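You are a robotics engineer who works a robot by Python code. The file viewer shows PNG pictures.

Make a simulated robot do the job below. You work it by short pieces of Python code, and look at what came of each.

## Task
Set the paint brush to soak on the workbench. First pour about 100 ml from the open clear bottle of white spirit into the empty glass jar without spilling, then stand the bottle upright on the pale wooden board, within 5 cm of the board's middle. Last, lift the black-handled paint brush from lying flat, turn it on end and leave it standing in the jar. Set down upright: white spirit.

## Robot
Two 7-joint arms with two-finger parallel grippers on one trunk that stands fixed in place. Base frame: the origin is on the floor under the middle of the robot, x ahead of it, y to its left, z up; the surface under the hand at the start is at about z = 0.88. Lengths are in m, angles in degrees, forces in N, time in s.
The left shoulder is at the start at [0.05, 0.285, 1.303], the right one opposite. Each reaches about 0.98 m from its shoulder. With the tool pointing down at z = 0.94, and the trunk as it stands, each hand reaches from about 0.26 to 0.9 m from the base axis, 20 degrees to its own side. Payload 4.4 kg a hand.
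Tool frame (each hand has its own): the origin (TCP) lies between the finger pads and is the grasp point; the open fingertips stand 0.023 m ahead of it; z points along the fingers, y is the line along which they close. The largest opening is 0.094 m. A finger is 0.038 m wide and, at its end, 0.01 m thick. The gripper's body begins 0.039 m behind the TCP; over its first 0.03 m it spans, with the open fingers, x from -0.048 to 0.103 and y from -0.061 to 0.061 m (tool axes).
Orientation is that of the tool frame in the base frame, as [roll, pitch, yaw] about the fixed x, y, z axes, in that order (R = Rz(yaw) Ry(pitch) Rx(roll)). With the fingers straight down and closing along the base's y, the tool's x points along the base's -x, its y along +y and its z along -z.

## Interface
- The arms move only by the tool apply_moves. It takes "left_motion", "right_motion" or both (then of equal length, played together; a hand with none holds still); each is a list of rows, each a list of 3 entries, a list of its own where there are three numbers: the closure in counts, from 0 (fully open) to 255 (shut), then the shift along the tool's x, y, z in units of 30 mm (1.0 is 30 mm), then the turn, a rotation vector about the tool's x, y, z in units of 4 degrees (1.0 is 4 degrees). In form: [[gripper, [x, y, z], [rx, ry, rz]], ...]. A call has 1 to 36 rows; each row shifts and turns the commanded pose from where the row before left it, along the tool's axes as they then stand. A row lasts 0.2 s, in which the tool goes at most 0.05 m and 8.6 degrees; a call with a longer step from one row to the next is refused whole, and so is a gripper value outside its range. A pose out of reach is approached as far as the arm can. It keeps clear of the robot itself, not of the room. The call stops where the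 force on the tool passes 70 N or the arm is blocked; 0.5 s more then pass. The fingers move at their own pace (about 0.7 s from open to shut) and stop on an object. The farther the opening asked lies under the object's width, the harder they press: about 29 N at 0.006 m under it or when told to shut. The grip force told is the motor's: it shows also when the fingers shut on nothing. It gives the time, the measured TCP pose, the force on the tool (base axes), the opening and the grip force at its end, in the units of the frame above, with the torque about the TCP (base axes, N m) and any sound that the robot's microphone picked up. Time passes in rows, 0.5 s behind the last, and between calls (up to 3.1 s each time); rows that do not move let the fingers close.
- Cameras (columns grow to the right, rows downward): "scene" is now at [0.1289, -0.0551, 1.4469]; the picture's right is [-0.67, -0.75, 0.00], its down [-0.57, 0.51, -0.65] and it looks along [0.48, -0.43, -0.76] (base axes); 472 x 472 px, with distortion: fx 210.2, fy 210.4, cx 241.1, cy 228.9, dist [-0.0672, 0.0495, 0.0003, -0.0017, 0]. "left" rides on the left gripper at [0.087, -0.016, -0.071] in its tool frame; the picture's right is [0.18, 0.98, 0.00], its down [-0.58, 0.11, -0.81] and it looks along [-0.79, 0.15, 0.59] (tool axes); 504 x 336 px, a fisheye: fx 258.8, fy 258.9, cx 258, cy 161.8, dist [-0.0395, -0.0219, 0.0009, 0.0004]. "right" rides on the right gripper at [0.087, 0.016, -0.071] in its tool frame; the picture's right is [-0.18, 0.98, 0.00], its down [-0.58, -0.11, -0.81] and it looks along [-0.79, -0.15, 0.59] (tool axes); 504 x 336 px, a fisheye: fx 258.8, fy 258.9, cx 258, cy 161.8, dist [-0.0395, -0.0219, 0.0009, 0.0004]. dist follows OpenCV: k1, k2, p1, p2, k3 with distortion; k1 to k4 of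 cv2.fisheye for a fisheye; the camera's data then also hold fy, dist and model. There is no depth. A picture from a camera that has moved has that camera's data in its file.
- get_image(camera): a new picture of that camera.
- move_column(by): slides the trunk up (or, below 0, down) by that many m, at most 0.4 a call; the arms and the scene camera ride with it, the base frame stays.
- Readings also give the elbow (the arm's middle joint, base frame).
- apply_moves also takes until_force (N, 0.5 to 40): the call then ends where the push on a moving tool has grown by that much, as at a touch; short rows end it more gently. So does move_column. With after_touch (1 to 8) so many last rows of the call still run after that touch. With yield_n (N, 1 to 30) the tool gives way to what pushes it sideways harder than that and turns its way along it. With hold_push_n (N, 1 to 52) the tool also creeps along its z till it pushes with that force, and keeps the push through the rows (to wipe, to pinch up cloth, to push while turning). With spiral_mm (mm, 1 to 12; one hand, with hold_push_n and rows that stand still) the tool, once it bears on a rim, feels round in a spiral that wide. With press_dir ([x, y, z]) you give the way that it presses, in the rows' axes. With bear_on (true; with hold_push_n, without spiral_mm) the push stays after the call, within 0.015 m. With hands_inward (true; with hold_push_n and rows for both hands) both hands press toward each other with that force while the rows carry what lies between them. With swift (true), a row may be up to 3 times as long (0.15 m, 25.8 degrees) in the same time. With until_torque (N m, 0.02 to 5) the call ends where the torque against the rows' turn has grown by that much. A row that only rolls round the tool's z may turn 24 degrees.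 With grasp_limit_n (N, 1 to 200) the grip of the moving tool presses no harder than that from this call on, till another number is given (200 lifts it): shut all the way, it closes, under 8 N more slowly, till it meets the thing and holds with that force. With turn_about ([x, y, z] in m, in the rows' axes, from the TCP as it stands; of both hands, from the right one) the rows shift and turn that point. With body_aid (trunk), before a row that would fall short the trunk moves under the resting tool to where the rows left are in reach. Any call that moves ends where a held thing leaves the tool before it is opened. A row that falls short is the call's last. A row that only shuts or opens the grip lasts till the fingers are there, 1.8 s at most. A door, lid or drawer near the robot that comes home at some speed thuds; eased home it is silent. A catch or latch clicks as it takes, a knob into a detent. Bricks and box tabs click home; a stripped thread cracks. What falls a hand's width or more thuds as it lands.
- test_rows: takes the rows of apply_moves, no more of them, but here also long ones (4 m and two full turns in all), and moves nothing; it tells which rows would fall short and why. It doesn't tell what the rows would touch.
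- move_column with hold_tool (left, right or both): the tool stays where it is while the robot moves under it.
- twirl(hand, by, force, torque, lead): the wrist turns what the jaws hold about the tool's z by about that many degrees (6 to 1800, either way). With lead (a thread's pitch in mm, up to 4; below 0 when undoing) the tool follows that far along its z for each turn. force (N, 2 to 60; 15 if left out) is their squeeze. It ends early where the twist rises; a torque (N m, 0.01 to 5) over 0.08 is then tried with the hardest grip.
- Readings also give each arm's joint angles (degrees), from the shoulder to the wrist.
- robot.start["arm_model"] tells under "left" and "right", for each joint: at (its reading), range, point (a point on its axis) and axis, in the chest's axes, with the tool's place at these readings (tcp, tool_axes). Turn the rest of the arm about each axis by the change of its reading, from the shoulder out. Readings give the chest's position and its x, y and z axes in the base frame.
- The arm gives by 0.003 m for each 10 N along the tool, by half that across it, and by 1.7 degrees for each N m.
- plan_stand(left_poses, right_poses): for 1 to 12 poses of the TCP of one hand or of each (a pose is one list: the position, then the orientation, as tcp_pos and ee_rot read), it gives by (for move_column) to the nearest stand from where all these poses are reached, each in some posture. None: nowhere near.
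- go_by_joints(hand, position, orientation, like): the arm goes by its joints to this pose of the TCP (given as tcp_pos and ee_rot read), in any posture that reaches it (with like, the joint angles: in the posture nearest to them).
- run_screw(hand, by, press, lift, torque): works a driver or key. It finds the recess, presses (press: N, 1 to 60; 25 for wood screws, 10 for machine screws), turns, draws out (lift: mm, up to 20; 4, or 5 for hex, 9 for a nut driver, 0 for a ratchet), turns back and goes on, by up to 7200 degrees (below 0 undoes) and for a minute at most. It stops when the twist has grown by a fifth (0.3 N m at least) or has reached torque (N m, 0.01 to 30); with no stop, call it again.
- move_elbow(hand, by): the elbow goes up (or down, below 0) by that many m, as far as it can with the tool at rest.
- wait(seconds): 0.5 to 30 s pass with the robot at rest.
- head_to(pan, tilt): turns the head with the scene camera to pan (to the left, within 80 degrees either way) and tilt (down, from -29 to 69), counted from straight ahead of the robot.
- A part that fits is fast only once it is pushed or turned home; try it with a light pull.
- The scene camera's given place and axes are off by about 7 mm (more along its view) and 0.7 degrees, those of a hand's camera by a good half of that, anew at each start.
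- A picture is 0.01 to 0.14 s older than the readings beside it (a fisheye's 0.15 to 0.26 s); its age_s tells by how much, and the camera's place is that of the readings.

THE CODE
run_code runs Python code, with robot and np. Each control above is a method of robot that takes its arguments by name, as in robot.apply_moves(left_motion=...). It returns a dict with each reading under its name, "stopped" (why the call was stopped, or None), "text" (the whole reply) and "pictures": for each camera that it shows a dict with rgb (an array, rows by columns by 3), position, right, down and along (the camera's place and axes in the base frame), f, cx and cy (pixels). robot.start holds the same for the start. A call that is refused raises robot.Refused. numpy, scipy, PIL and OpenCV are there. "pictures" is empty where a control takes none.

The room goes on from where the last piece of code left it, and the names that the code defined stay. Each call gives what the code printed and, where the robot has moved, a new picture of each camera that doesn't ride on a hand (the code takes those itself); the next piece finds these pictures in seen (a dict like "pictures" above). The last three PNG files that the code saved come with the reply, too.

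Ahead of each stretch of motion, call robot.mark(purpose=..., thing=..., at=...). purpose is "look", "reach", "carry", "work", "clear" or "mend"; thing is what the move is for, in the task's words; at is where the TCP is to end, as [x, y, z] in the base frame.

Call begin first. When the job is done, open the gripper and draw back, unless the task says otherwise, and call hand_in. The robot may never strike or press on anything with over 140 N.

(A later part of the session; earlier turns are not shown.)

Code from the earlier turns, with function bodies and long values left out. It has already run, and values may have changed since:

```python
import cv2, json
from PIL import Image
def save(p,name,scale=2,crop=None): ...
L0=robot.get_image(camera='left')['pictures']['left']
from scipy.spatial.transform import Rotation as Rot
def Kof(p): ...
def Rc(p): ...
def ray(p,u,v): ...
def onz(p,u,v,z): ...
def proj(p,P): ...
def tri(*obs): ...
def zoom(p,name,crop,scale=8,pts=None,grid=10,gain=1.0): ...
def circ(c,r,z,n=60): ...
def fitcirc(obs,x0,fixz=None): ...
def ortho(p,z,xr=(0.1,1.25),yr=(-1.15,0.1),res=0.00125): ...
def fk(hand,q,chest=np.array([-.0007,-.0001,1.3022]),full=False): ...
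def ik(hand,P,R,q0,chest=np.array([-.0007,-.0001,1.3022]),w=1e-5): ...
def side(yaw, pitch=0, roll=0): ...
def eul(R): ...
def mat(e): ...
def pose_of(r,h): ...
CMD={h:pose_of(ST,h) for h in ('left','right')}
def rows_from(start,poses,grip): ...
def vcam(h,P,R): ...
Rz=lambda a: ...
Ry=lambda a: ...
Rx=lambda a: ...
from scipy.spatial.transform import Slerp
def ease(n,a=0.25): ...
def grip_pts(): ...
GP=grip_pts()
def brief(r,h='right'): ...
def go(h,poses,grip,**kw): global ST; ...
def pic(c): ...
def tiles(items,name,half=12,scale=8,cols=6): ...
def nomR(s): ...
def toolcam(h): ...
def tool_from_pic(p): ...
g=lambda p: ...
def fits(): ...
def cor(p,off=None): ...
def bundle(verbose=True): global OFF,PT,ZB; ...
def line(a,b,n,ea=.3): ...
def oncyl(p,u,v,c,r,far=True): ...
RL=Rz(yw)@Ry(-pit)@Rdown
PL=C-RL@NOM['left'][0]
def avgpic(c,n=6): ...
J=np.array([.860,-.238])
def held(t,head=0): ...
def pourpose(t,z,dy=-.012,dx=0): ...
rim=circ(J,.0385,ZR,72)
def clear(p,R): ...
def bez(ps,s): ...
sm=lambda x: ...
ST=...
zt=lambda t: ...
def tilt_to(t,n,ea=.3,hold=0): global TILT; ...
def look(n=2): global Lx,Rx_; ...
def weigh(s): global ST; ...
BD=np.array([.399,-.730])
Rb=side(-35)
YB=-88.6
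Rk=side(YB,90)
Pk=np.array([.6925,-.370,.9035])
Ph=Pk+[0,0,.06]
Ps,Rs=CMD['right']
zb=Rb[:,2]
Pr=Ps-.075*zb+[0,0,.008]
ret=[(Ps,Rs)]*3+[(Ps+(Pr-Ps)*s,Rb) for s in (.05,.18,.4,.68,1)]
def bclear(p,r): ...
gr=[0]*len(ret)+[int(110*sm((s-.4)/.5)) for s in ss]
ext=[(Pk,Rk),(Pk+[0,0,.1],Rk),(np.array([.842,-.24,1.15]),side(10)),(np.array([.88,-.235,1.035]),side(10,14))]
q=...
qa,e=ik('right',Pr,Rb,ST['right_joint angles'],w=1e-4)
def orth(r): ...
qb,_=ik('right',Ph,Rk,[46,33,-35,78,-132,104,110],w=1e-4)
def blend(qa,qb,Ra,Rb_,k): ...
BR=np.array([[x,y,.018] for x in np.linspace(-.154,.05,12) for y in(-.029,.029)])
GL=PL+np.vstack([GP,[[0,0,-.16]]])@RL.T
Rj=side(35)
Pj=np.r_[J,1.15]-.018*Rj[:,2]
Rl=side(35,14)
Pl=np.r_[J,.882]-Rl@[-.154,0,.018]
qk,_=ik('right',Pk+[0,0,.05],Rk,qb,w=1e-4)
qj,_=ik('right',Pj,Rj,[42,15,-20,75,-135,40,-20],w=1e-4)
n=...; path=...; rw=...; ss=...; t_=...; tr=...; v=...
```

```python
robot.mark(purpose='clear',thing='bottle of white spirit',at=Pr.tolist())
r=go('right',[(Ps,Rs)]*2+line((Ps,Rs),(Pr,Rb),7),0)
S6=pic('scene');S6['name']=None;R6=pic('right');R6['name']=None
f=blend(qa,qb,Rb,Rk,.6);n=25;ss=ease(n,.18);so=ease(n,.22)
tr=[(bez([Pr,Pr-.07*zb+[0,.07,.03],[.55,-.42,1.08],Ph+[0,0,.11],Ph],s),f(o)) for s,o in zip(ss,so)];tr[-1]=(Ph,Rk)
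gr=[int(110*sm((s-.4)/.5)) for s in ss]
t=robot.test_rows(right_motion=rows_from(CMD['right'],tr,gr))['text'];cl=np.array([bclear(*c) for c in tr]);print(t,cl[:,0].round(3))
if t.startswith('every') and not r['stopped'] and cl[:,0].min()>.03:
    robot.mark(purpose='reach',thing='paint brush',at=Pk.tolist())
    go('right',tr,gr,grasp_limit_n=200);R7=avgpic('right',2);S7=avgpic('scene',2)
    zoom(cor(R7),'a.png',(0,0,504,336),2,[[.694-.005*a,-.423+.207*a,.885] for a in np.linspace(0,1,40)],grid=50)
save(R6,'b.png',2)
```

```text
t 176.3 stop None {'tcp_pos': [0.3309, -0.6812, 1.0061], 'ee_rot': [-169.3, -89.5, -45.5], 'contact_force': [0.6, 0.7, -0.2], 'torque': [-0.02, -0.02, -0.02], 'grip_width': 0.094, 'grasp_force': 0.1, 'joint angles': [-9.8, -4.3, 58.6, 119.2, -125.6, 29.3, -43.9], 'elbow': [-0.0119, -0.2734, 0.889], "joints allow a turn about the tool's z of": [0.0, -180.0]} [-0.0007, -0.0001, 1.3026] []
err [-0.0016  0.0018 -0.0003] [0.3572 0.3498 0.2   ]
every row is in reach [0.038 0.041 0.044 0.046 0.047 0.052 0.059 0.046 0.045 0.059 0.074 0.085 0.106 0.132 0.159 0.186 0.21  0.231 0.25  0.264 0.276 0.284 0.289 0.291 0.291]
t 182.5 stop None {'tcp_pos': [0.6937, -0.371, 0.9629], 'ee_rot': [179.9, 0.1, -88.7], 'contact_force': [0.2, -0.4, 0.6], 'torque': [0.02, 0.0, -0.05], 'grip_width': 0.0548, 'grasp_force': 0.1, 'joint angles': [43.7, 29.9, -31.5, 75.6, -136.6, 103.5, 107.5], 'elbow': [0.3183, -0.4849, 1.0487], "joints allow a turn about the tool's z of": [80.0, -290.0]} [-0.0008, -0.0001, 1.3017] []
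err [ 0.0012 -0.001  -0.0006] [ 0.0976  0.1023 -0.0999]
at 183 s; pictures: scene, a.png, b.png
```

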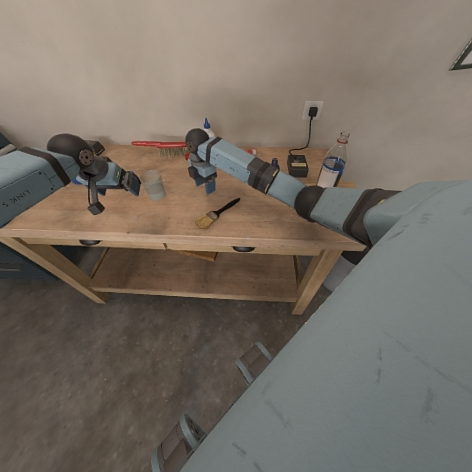

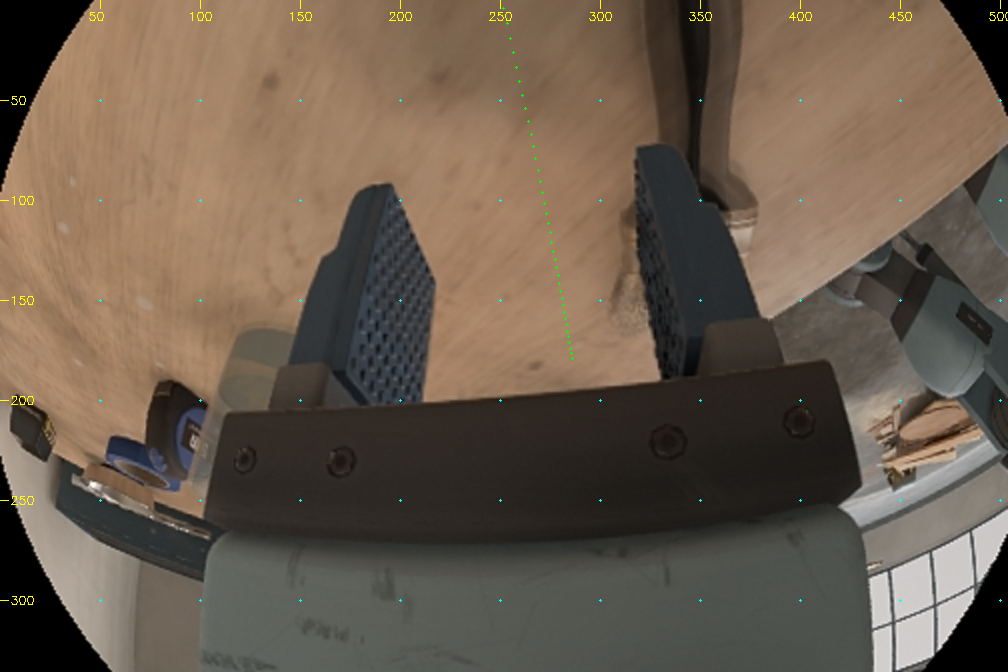

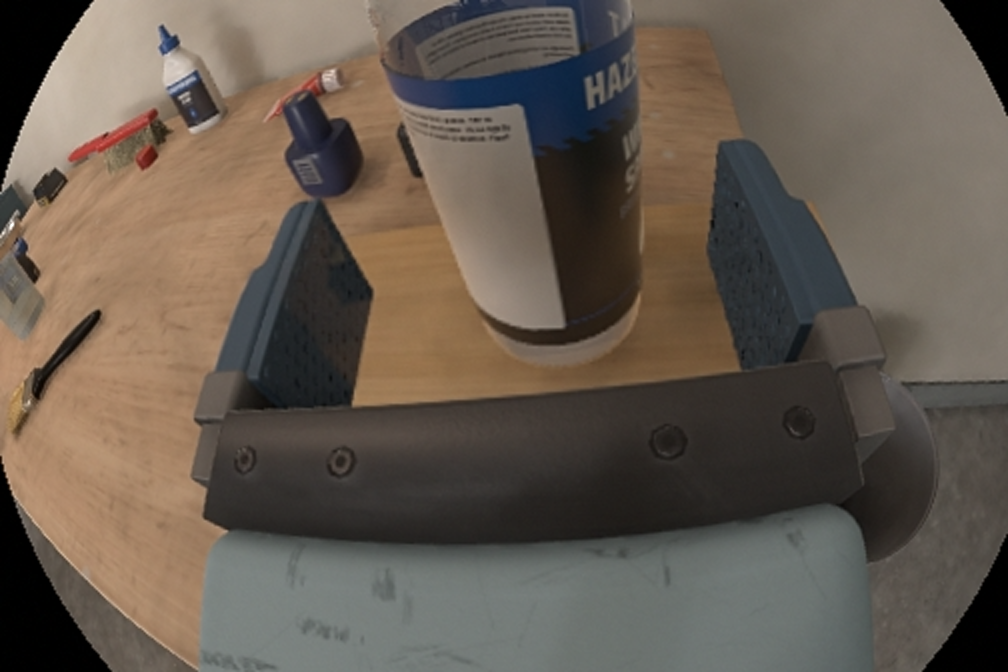

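```python
print(ST['text'][-400:])
R8=pic('right');R8['name']=None;S8=avgpic('scene',2);L8=avgpic('left',1);R9=pic('right');R9['name']=None
print(np.abs(cv2.blur(R8['rgb'].astype(float)-R9['rgb'],(5,5))).max())
zoom(cor(R9),'a.png',(0,0,504,336),2,grid=50)
o=[ortho(cor(p),.885,(.55,.75),(-.53,-.19),.0004) for p in (R9,S8)]
Image.fromarray(np.vstack(o)).save('b.png');save(L8,'c.png',2)
```

```text
ip_width: 0.0548
right_grasp_force: 0.1
right_joint angles: [43.7, 29.9, -31.5, 75.6, -136.6, 103.5, 107.5]
right_elbow: [0.3183, -0.4849, 1.0487]
right joints allow a turn about the tool's z of: [80.0, -290.0]
trunk travel left (down, up): [-0.382, 0.181]
chest position: [-0.0008, -0.0001, 1.3017]
chest axes: [[1.0, 0.0, 0.0001], [0.0, 1.0, 0.0], [-0.0001, 0.0, 1.0]]
head pan, tilt: [-41.8, 49.7]
31.080000000000002
at 183 s; pictures: a.png, b.png, c.png
```

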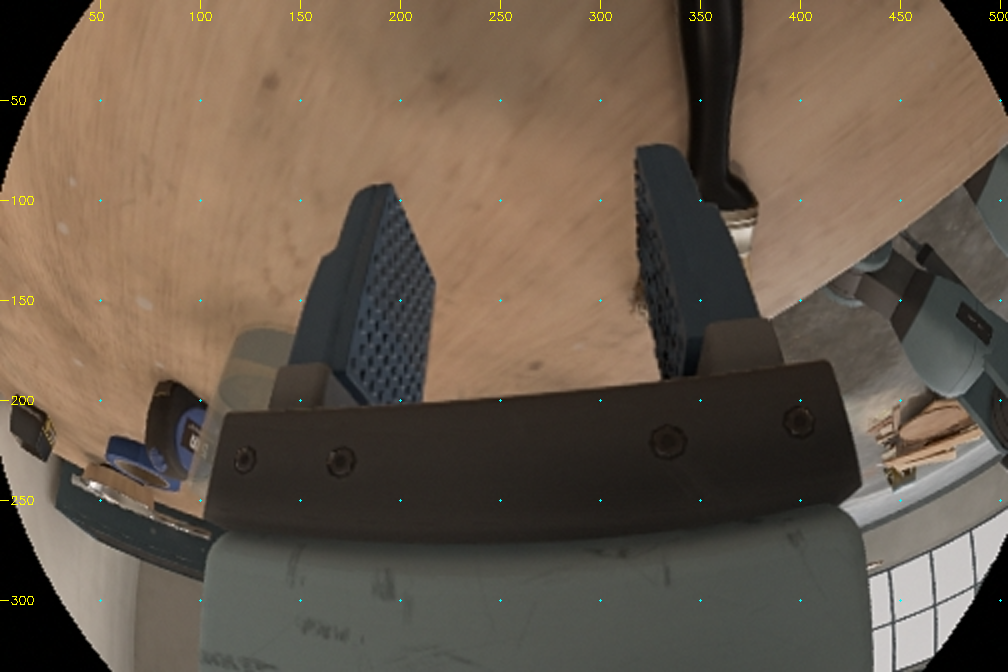

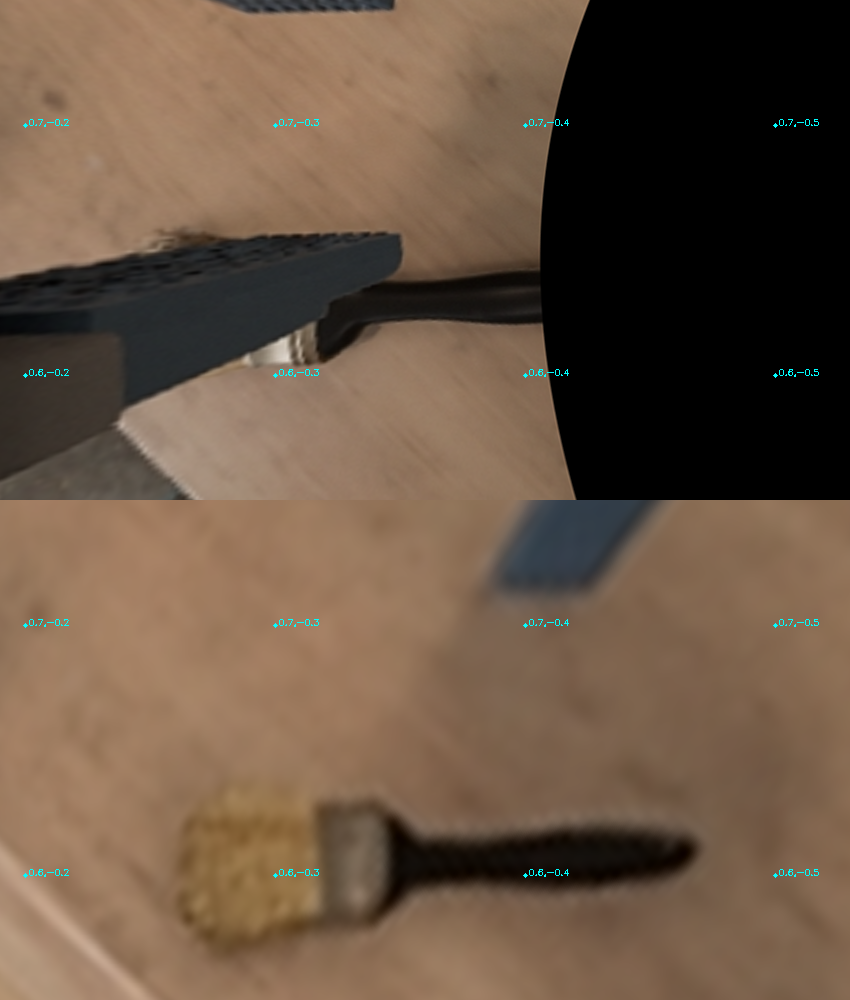

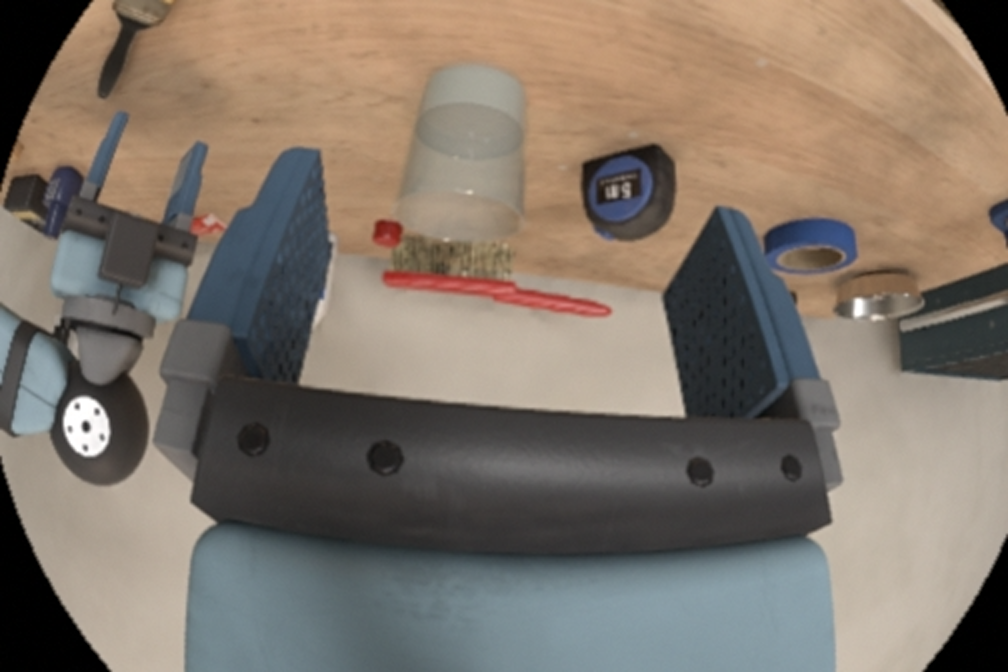

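```python
ST=robot.wait(seconds=1.5)
S8=avgpic('scene',2);L8=avgpic('left',1);R9=avgpic('right',2)
zoom(cor(R9),'a.png',(0,0,504,336),2,grid=50)
o=[ortho(cor(p),.885,(.54,.68),(-.53,-.19),.0004) for p in (R9,S8,L8)]
Image.fromarray(np.vstack(o)).save('b.png')
# offset check of this right view on known bench marks
print(onz(cor(R9),72,151,.878),PT['w3'],onz(cor(R9),32,114,.878),PT['w2'],onz(cor(R9),267,182.5,.878),onz(cor(L0),153,27,.878))
```

```text
[ 0.9374 -0.2986  0.878 ] [ 0.9336 -0.3046  0.8773] [ 0.9567 -0.373   0.878 ] [ 0.9537 -0.3805  0.8774] [ 0.7116 -0.2002  0.878 ] [ 0.7096 -0.2066  0.878 ]
at 184 s; pictures: scene, a.png, b.png
```

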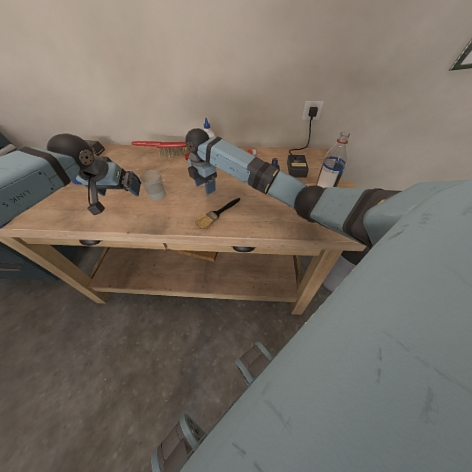

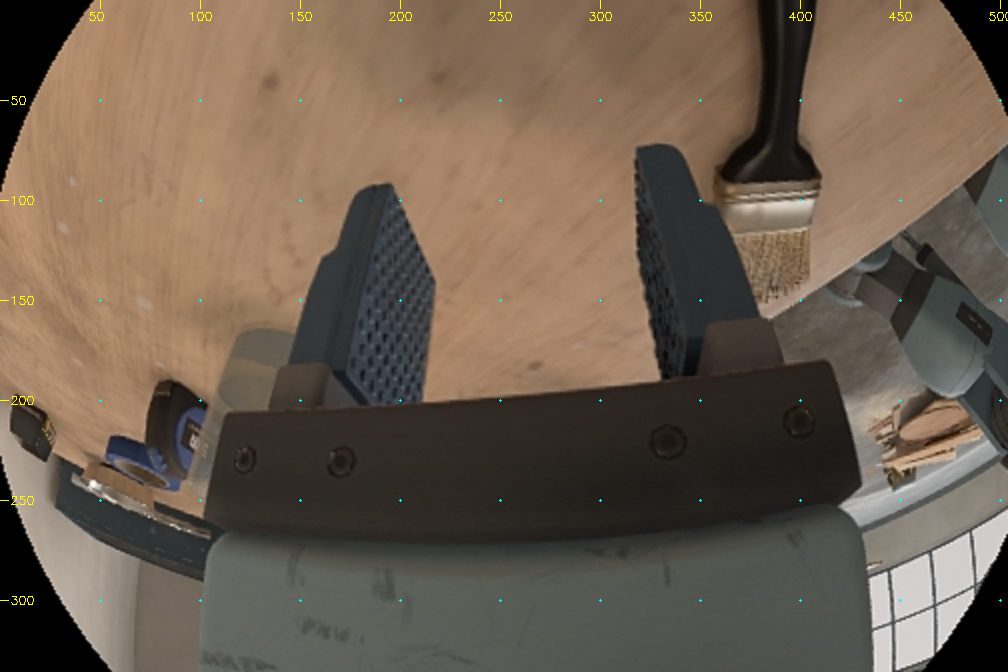

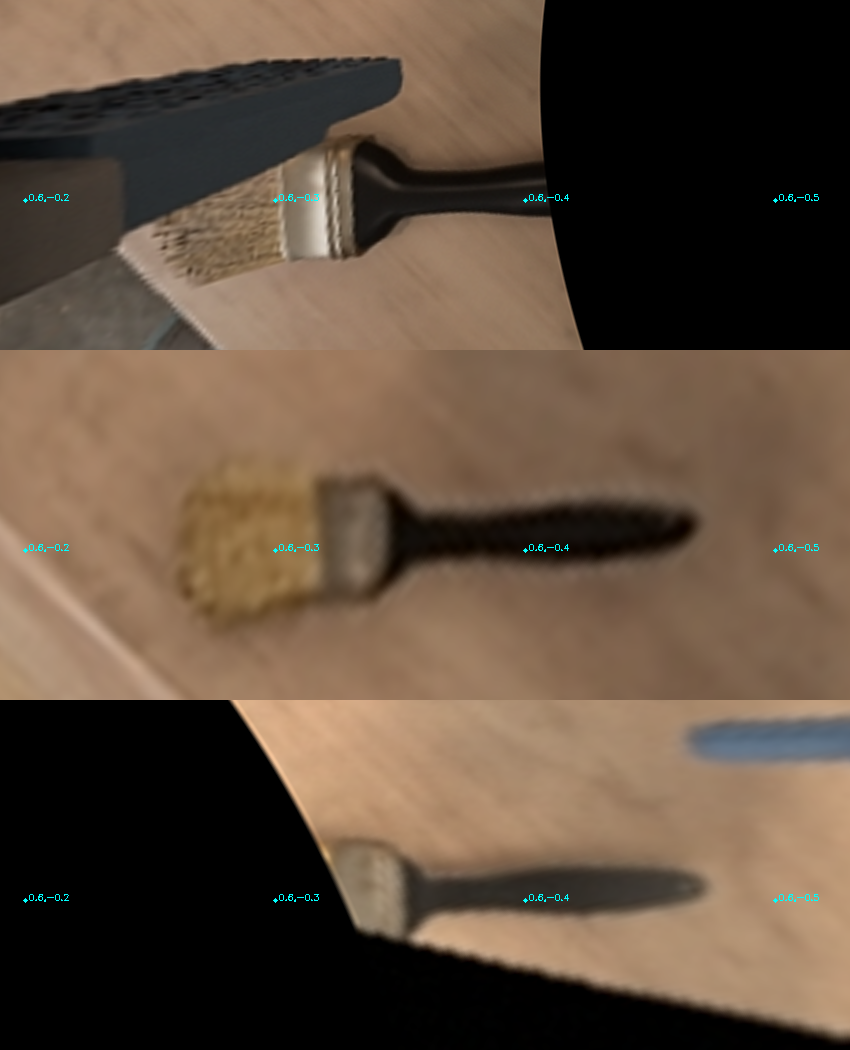

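```python
Pk=np.array([.605,-.412,.9035]);Ph=Pk+[0,0,.025];P0=CMD['right'][0]
robot.mark(purpose='reach',thing='paint brush',at=Pk.tolist())
go('right',[(bez([P0,Ph+[0,0,.035],Ph],s),Rk) for s in ease(8)],110)
R10=pic('right');R10=pic('right');R10['name']=None
zoom(cor(R10),'a.png',(0,0,504,336),2,[Pk+Rk@[x,0,.018] for x in np.arange(-.155,.05,.005)],grid=50)
Image.fromarray(ortho(cor(R10),.885,(.54,.68),(-.53,-.19),.0004)).save('b.png')
```

```text
t 186.3 stop None {'tcp_pos': [0.6053, -0.4131, 0.9294], 'ee_rot': [179.9, 0.2, -88.6], 'contact_force': [0.2, -0.1, 0.1], 'torque': [0.02, 0.02, 0.0], 'grip_width': 0.0548, 'grasp_force': 0.1, 'joint angles': [32.0, 41.5, -31.2, 90.0, -130.0, 99.4, 111.7], 'elbow': [0.2353, -0.554, 1.0427], "joints allow a turn about the tool's z of": [80.0, -290.0]} [-0.0003, -0.0, 1.3021] []
err [ 0.0003 -0.0011  0.0009] [0.1975 0.1049 0.0002]
at 186 s; pictures: scene, a.png, b.png
```

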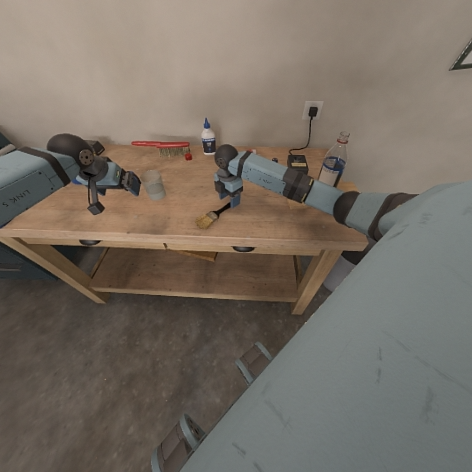

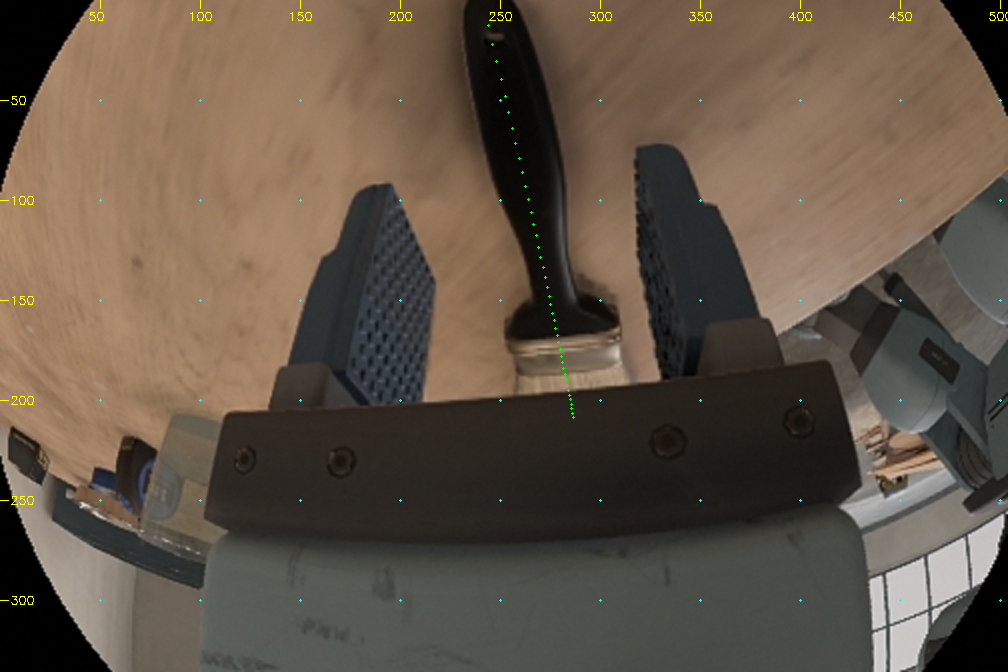

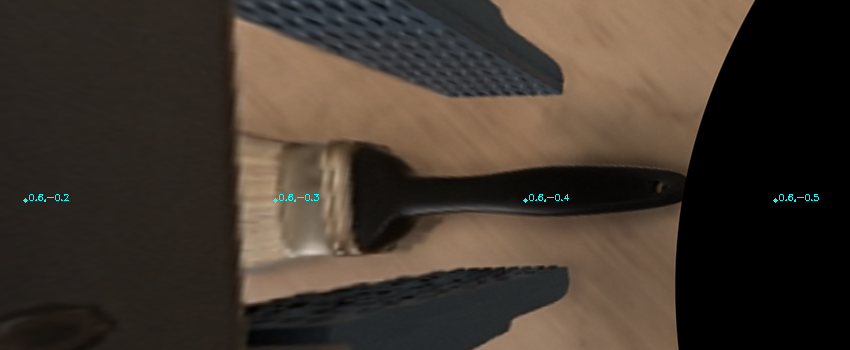

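```python
Pk=np.array([.604,-.412,.904])
r=go('right',line(CMD['right'],(Pk,Rk),8,.45),130,until_force=4)
if r['stopped']: Pk=CMD['right'][0]+[0,0,.0015]
go('right',[(Pk,Rk)]*2,255)
R11=pic('right');R11=pic('right');R11['name']=None;L11=avgpic('left',1)
save(R11,'a.png',2);zoom(L11,'b.png',(0,0,130,130),6)
```

```text
t 188.6 stop None {'tcp_pos': [0.6048, -0.4137, 0.9047], 'ee_rot': [179.9, 0.1, -88.6], 'contact_force': [-0.3, -0.4, 0.5], 'torque': [0.05, -0.06, -0.03], 'grip_width': 0.0457, 'grasp_force': 0.0, 'joint angles': [30.7, 40.9, -32.0, 88.5, -131.0, 96.7, 111.2], 'elbow': [0.229, -0.5519, 1.0345], "joints allow a turn about the tool's z of": [80.0, -290.0]} [-0.0003, 0.0001, 1.3021] []
err [ 0.0008 -0.0017  0.0007] [0.0975 0.1024 0.0001]
t 189.6 stop None {'tcp_pos': [0.6047, -0.4138, 0.9047], 'ee_rot': [179.9, 0.1, -88.6], 'contact_force': [0.0, -0.2, -0.6], 'mean force': [-0.05, 0.36, -0.01], 'torque': [-0.03, 0.01, -0.04], 'grip_width': 0.0198, 'grasp_force': 28.4, 'joint angles': [30.7, 40.9, -32.0, 88.5, -131.0, 96.7, 111.2], 'elbow': [0.229, -0.5519, 1.0345], "joints allow a turn about the tool's z of": [80.0, -290.0]} [-0.0003, 0.0001, 1.3021] []
err [ 0.0007 -0.0018  0.0007] [0.0975 0.1024 0.0001]
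at 190 s; pictures: scene, a.png, b.png
```

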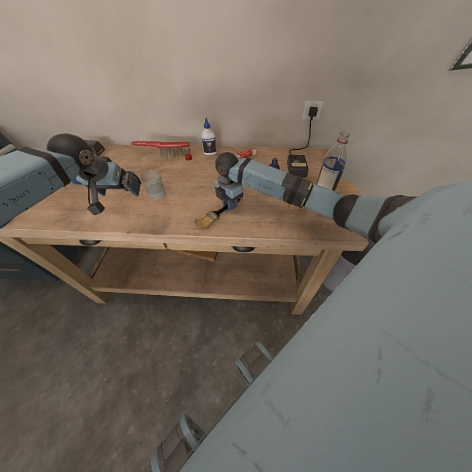

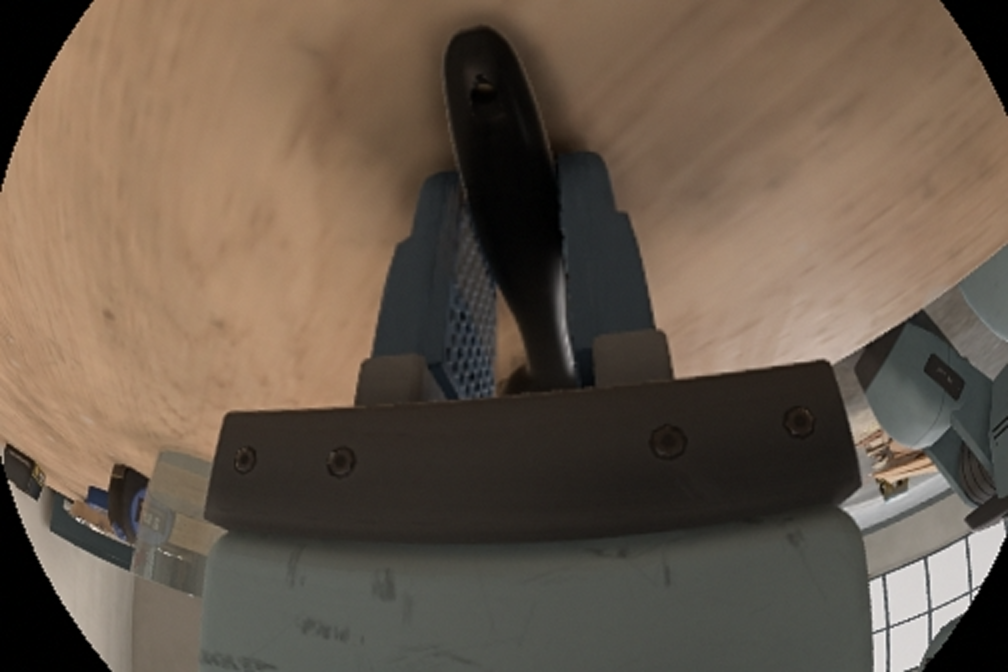

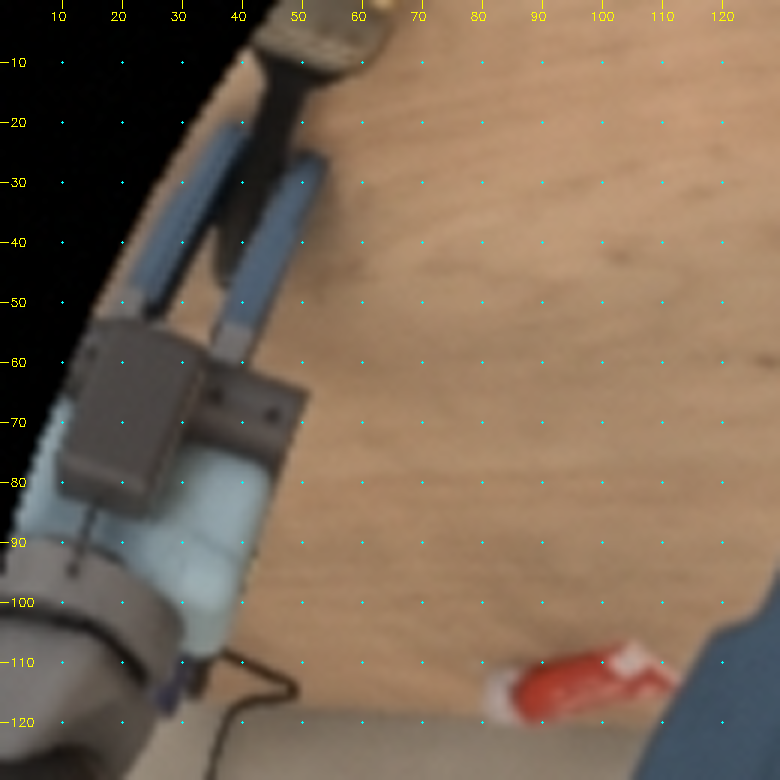

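```python
Pj=np.r_[J,1.156]-.018*Rj[:,2]
qk=np.array(ST['right_joint angles']);qk,_=ik('right',Pk,Rk,qk,w=1e-4)
g_=blend(qk,qj,Rk,Rj,.6);n=30;ss=ease(n,.2);so=np.r_[0,0,0,ease(n-4,.2),1]
up=[(bez([Pk,Pk+[0,0,.17],Pj+[-.08,-.08,.02],Pj],s),g_(o)) for s,o in zip(ss,so)];up[-1]=(Pj,Rj)
print(np.round([[(p+BR@r.T)[:,2].min(),np.linalg.norm((p+np.vstack([BR,GP])@r.T)[:,None]-GL[None],axis=2).min(),np.linalg.norm((p+BR@r.T)[:,None]-rim[None],axis=2).min()] for p,r in up],3).T)
rw=rows_from(CMD['right'],up+[(Pl,Rl)],255);print(max(np.linalg.norm(x[2]) for x in rw[:-1])*4)
t=robot.test_rows(right_motion=rw)['text'];print(t)
okc=min(np.linalg.norm((p+np.vstack([BR,GP])@r.T)[:,None]-GL[None],axis=2).min() for p,r in up)>.04 and min(np.linalg.norm((p+BR@r.T)[:,None]-rim[None],axis=2).min() for p,r in up)>.022
def showbrush():
    global Lb,Sb_,Rb2
    Lb=avgpic('left',1);Lb=avgpic('left',2);Sb_=avgpic('scene',3);Rb2=avgpic('right',1);P,R=pose_of(ST,'right');pts=np.vstack([P+BR@R.T,rim])
    zoom(cor(Lb),'a.png',(160,20,310,220),5,pts);zoom(cor(Sb_),'b.png',(110,100,200,210),9,pts);save(Rb2,'c.png',2)
if t.startswith('every') and okc:
    robot.mark(purpose='carry',thing='paint brush',at=Pl.tolist())
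    go('right',up,255);showbrush()
```

```text
[[0.889 0.896 0.908 0.923 0.938 0.954 0.97  0.985 0.997 1.005 1.011 1.014 1.016 1.017 1.016 1.014 1.012 1.009 1.006 1.004 1.002 1.001 1.    1.    1.001 1.001
  1.002 1.003 1.002 1.002]
 [0.196 0.19  0.181 0.17  0.157 0.146 0.139 0.136 0.136 0.137 0.138 0.139 0.138 0.135 0.124 0.115 0.108 0.101 0.093 0.084 0.077 0.074 0.077 0.073 0.07  0.071
  0.073 0.075 0.074 0.074]
 [0.211 0.208 0.203 0.199 0.198 0.2   0.203 0.205 0.205 0.202 0.198 0.194 0.192 0.19  0.188 0.186 0.182 0.17  0.156 0.139 0.119 0.097 0.073 0.05  0.034 0.028
  0.03  0.031 0.031 0.031]]
7.06713194305215
every row is in reach
t 196.0 stop None {'tcp_pos': [0.8463, -0.2508, 1.157], 'ee_rot': [-144.7, -89.7, -0.3], 'contact_force': [0.1, -0.1, -0.9], 'torque': [0.0, 0.01, 0.02], 'grip_width': 0.0198, 'grasp_force': 28.7, 'joint angles': [49.1, 28.2, -35.5, 73.5, -91.9, 20.0, -40.6], 'elbow': [0.3453, -0.4741, 1.0712], "joints allow a turn about the tool's z of": [240.0, -130.0]} [-0.0003, -0.0, 1.3025] []
err [ 0.001  -0.0025  0.001 ] [0.0016 0.3    0.    ]
at 196 s; pictures: scene, a.png, b.png, c.png
```

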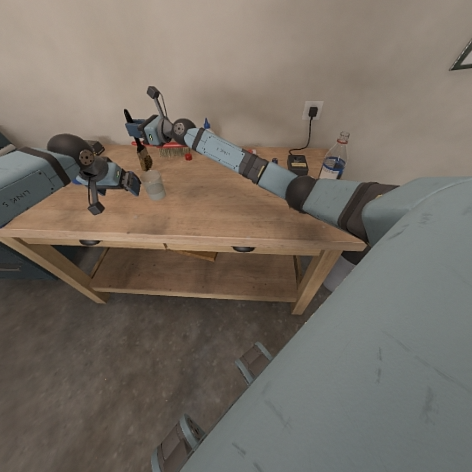

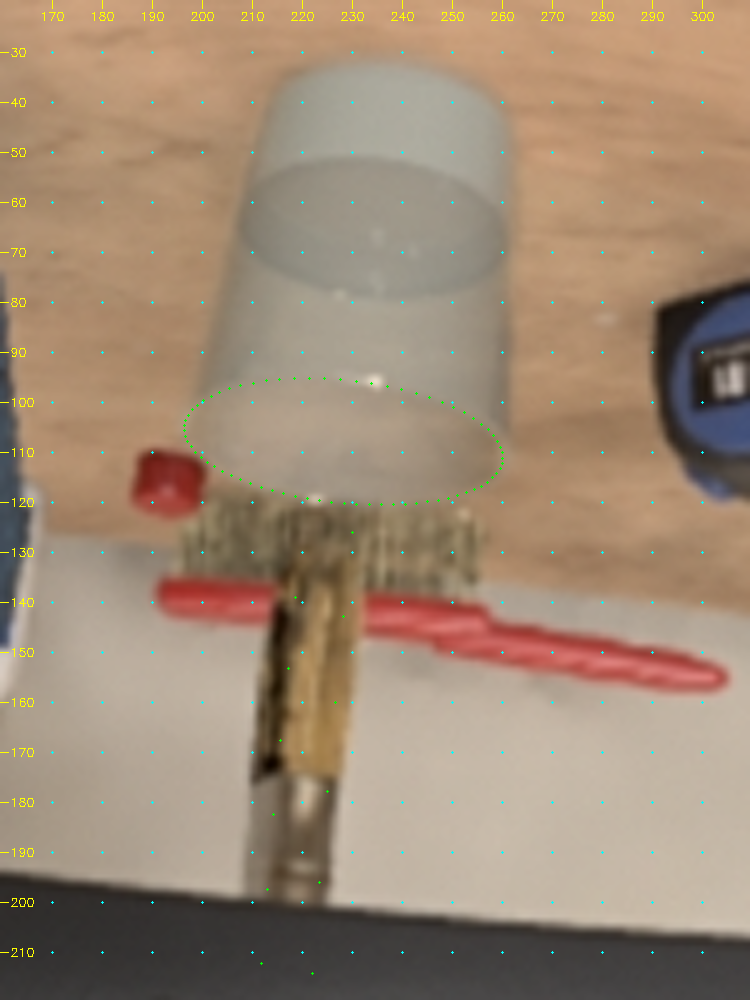

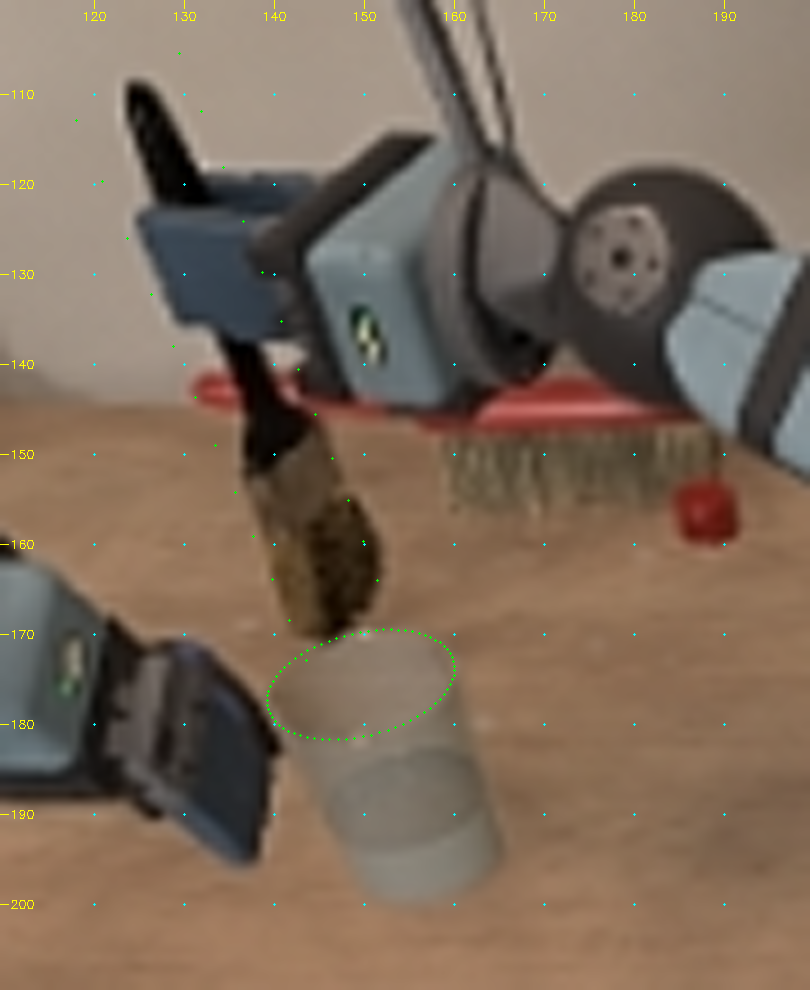

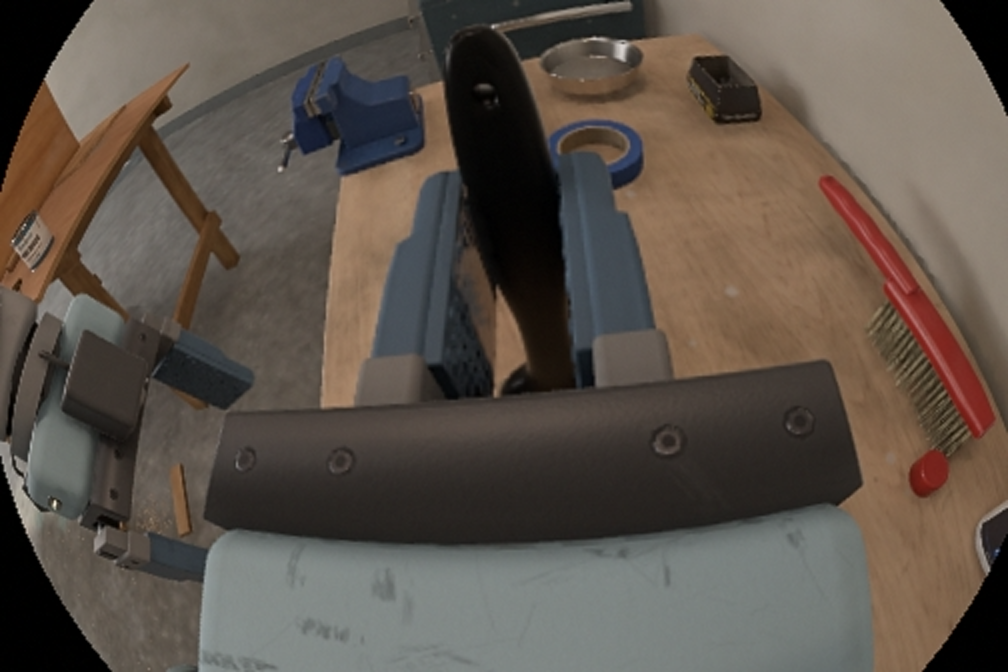

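```python
P,R=pose_of(ST,'right')
g=Sb_['f32'][195:230,100:170].mean((0,1))/S8['f32'][195:230,100:170].mean((0,1))
d=dict(Sb_);d['rgb']=np.clip(200+2.5*(Sb_['f32']-S8['f32']*g),0,255).astype(np.uint8)
def sect(x,w,t,n=28):
    a=np.linspace(0,2*np.pi,n,endpoint=False);return np.stack([np.full(n,x),w/2*np.sign(np.cos(a))*np.abs(np.cos(a))**.6,.018+t/2*np.sign(np.sin(a))*np.abs(np.sin(a))**.6],1)
M=np.vstack([sect(-.150,.045,.012),sect(-.135,.057,.016),sect(-.096,.044,.014),sect(-.069,.044,.014),sect(-.05,.014,.01,10),sect(.055,.008,.006,6)])
ims=[zoom(cor(d),None,(118,104,168,186),9,np.vstack([P+(M+np.outer(np.ones(len(M)),[0,dy,0]))@R.T,rim])) for dy in(0,.004,.008)]
Image.fromarray(np.hstack(ims)).save('a.png')
ims=[zoom(cor(Lb),None,(190,110,250,205),8,P+(M+[0,dy,0])@R.T) for dy in(0,.004,.008)]
Image.fromarray(np.hstack(ims)).save('b.png')
for uvS,uvL in [((144.3,157.2),(218.7,175.5)),((146.8,167),(224,133))]:
    X,e=tri((cor(Sb_),*uvS),(cor(Lb),*uvL));print(X,e,R.T@(X-P),R.T@(X-np.r_[J,X[2]]))
X,e=tri((cor(Sb_),150,175.6),(cor(Lb),229.3,107.6));print('rim',X,e)
tc=cor(dict(toolcam('right'),name=None))
print([onz(tc,*uv,.016) for uv in [(238,13),(242.5,47),(255,100),(274.5,185)]])
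```

```text
[ 0.8583 -0.2422  1.0511] [array([-0.6, -0.5]), array([-1.4, -2. ])] [-0.1058  0.0001  0.0153] [-0.      0.0025 -0.0038]
[ 0.8633 -0.2413  1.0043] [array([0.5, 0.6]), array([0.9, 2. ])] [-0.1527  0.0024  0.02  ] [0.     0.0046 0.0008]
rim [ 0.8638 -0.2398  0.9691] [array([0., 0.]), array([-0.,  0.])]
[array([0.0541, 0.0012, 0.016 ]), array([ 0.0398, -0.0003,  0.016 ]), array([ 0.0128, -0.0007,  0.016 ]), array([-0.0596, -0.0017,  0.016 ])]
at 196 s; pictures: a.png, b.png
```

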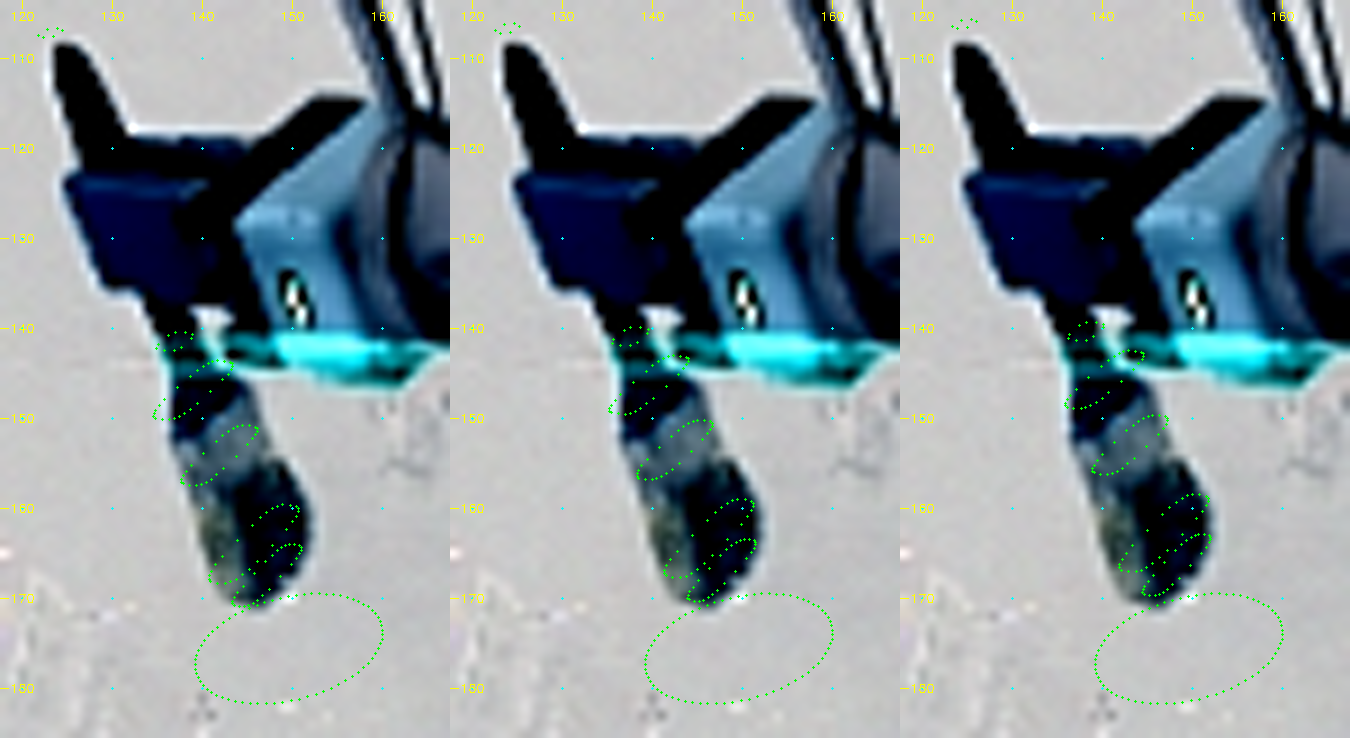

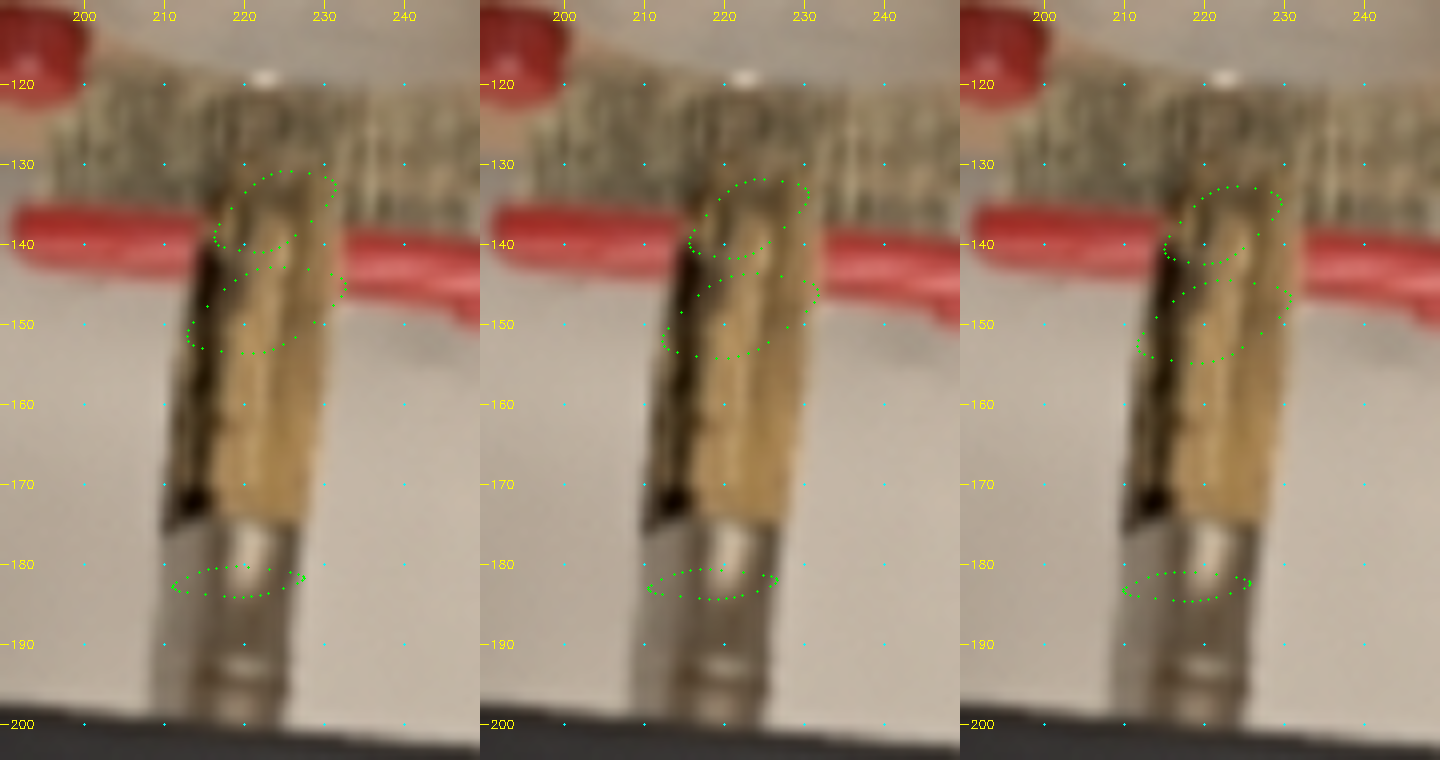

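```python
E=np.array([-.158,0,.018]);E0=Pj+Rj@E
def inspose(z,lean):
    R=side(35,lean);return np.r_[E0[:2],z]-R@E,R
dn=[inspose(E0[2]+(.891-E0[2])*s,13*sm((s-.25)/.75)) for s in ease(14)]
t=robot.test_rows(right_motion=rows_from(CMD['right'],dn+[inspose(.875,13)],255))['text'];print(t)
if t.startswith('every'):
    robot.mark(purpose='carry',thing='paint brush',at=inspose(.882,13)[0].tolist())
    go('right',dn,255,until_force=3);showbrush()
```

```text
every row is in reach
t 201.3 stop None {'tcp_pos': [0.8761, -0.2291, 1.0488], 'ee_rot': [-179.2, -76.7, 34.4], 'contact_force': [-0.5, 1.9, -0.3], 'torque': [0.07, 0.05, -0.05], 'grip_width': 0.0199, 'grasp_force': 29.5, 'joint angles': [51.4, 23.2, -41.5, 59.8, -93.8, 23.6, -42.6], 'elbow': [0.3629, -0.4378, 1.066], "joints allow a turn about the tool's z of": [220.0, -130.0]} [-0.0003, 0.0002, 1.3025] []
err [ 0.0014 -0.0014 -0.0002] [-0.0211  0.3502  0.179 ]
at 201 s; pictures: scene, a.png, b.png, c.png
```

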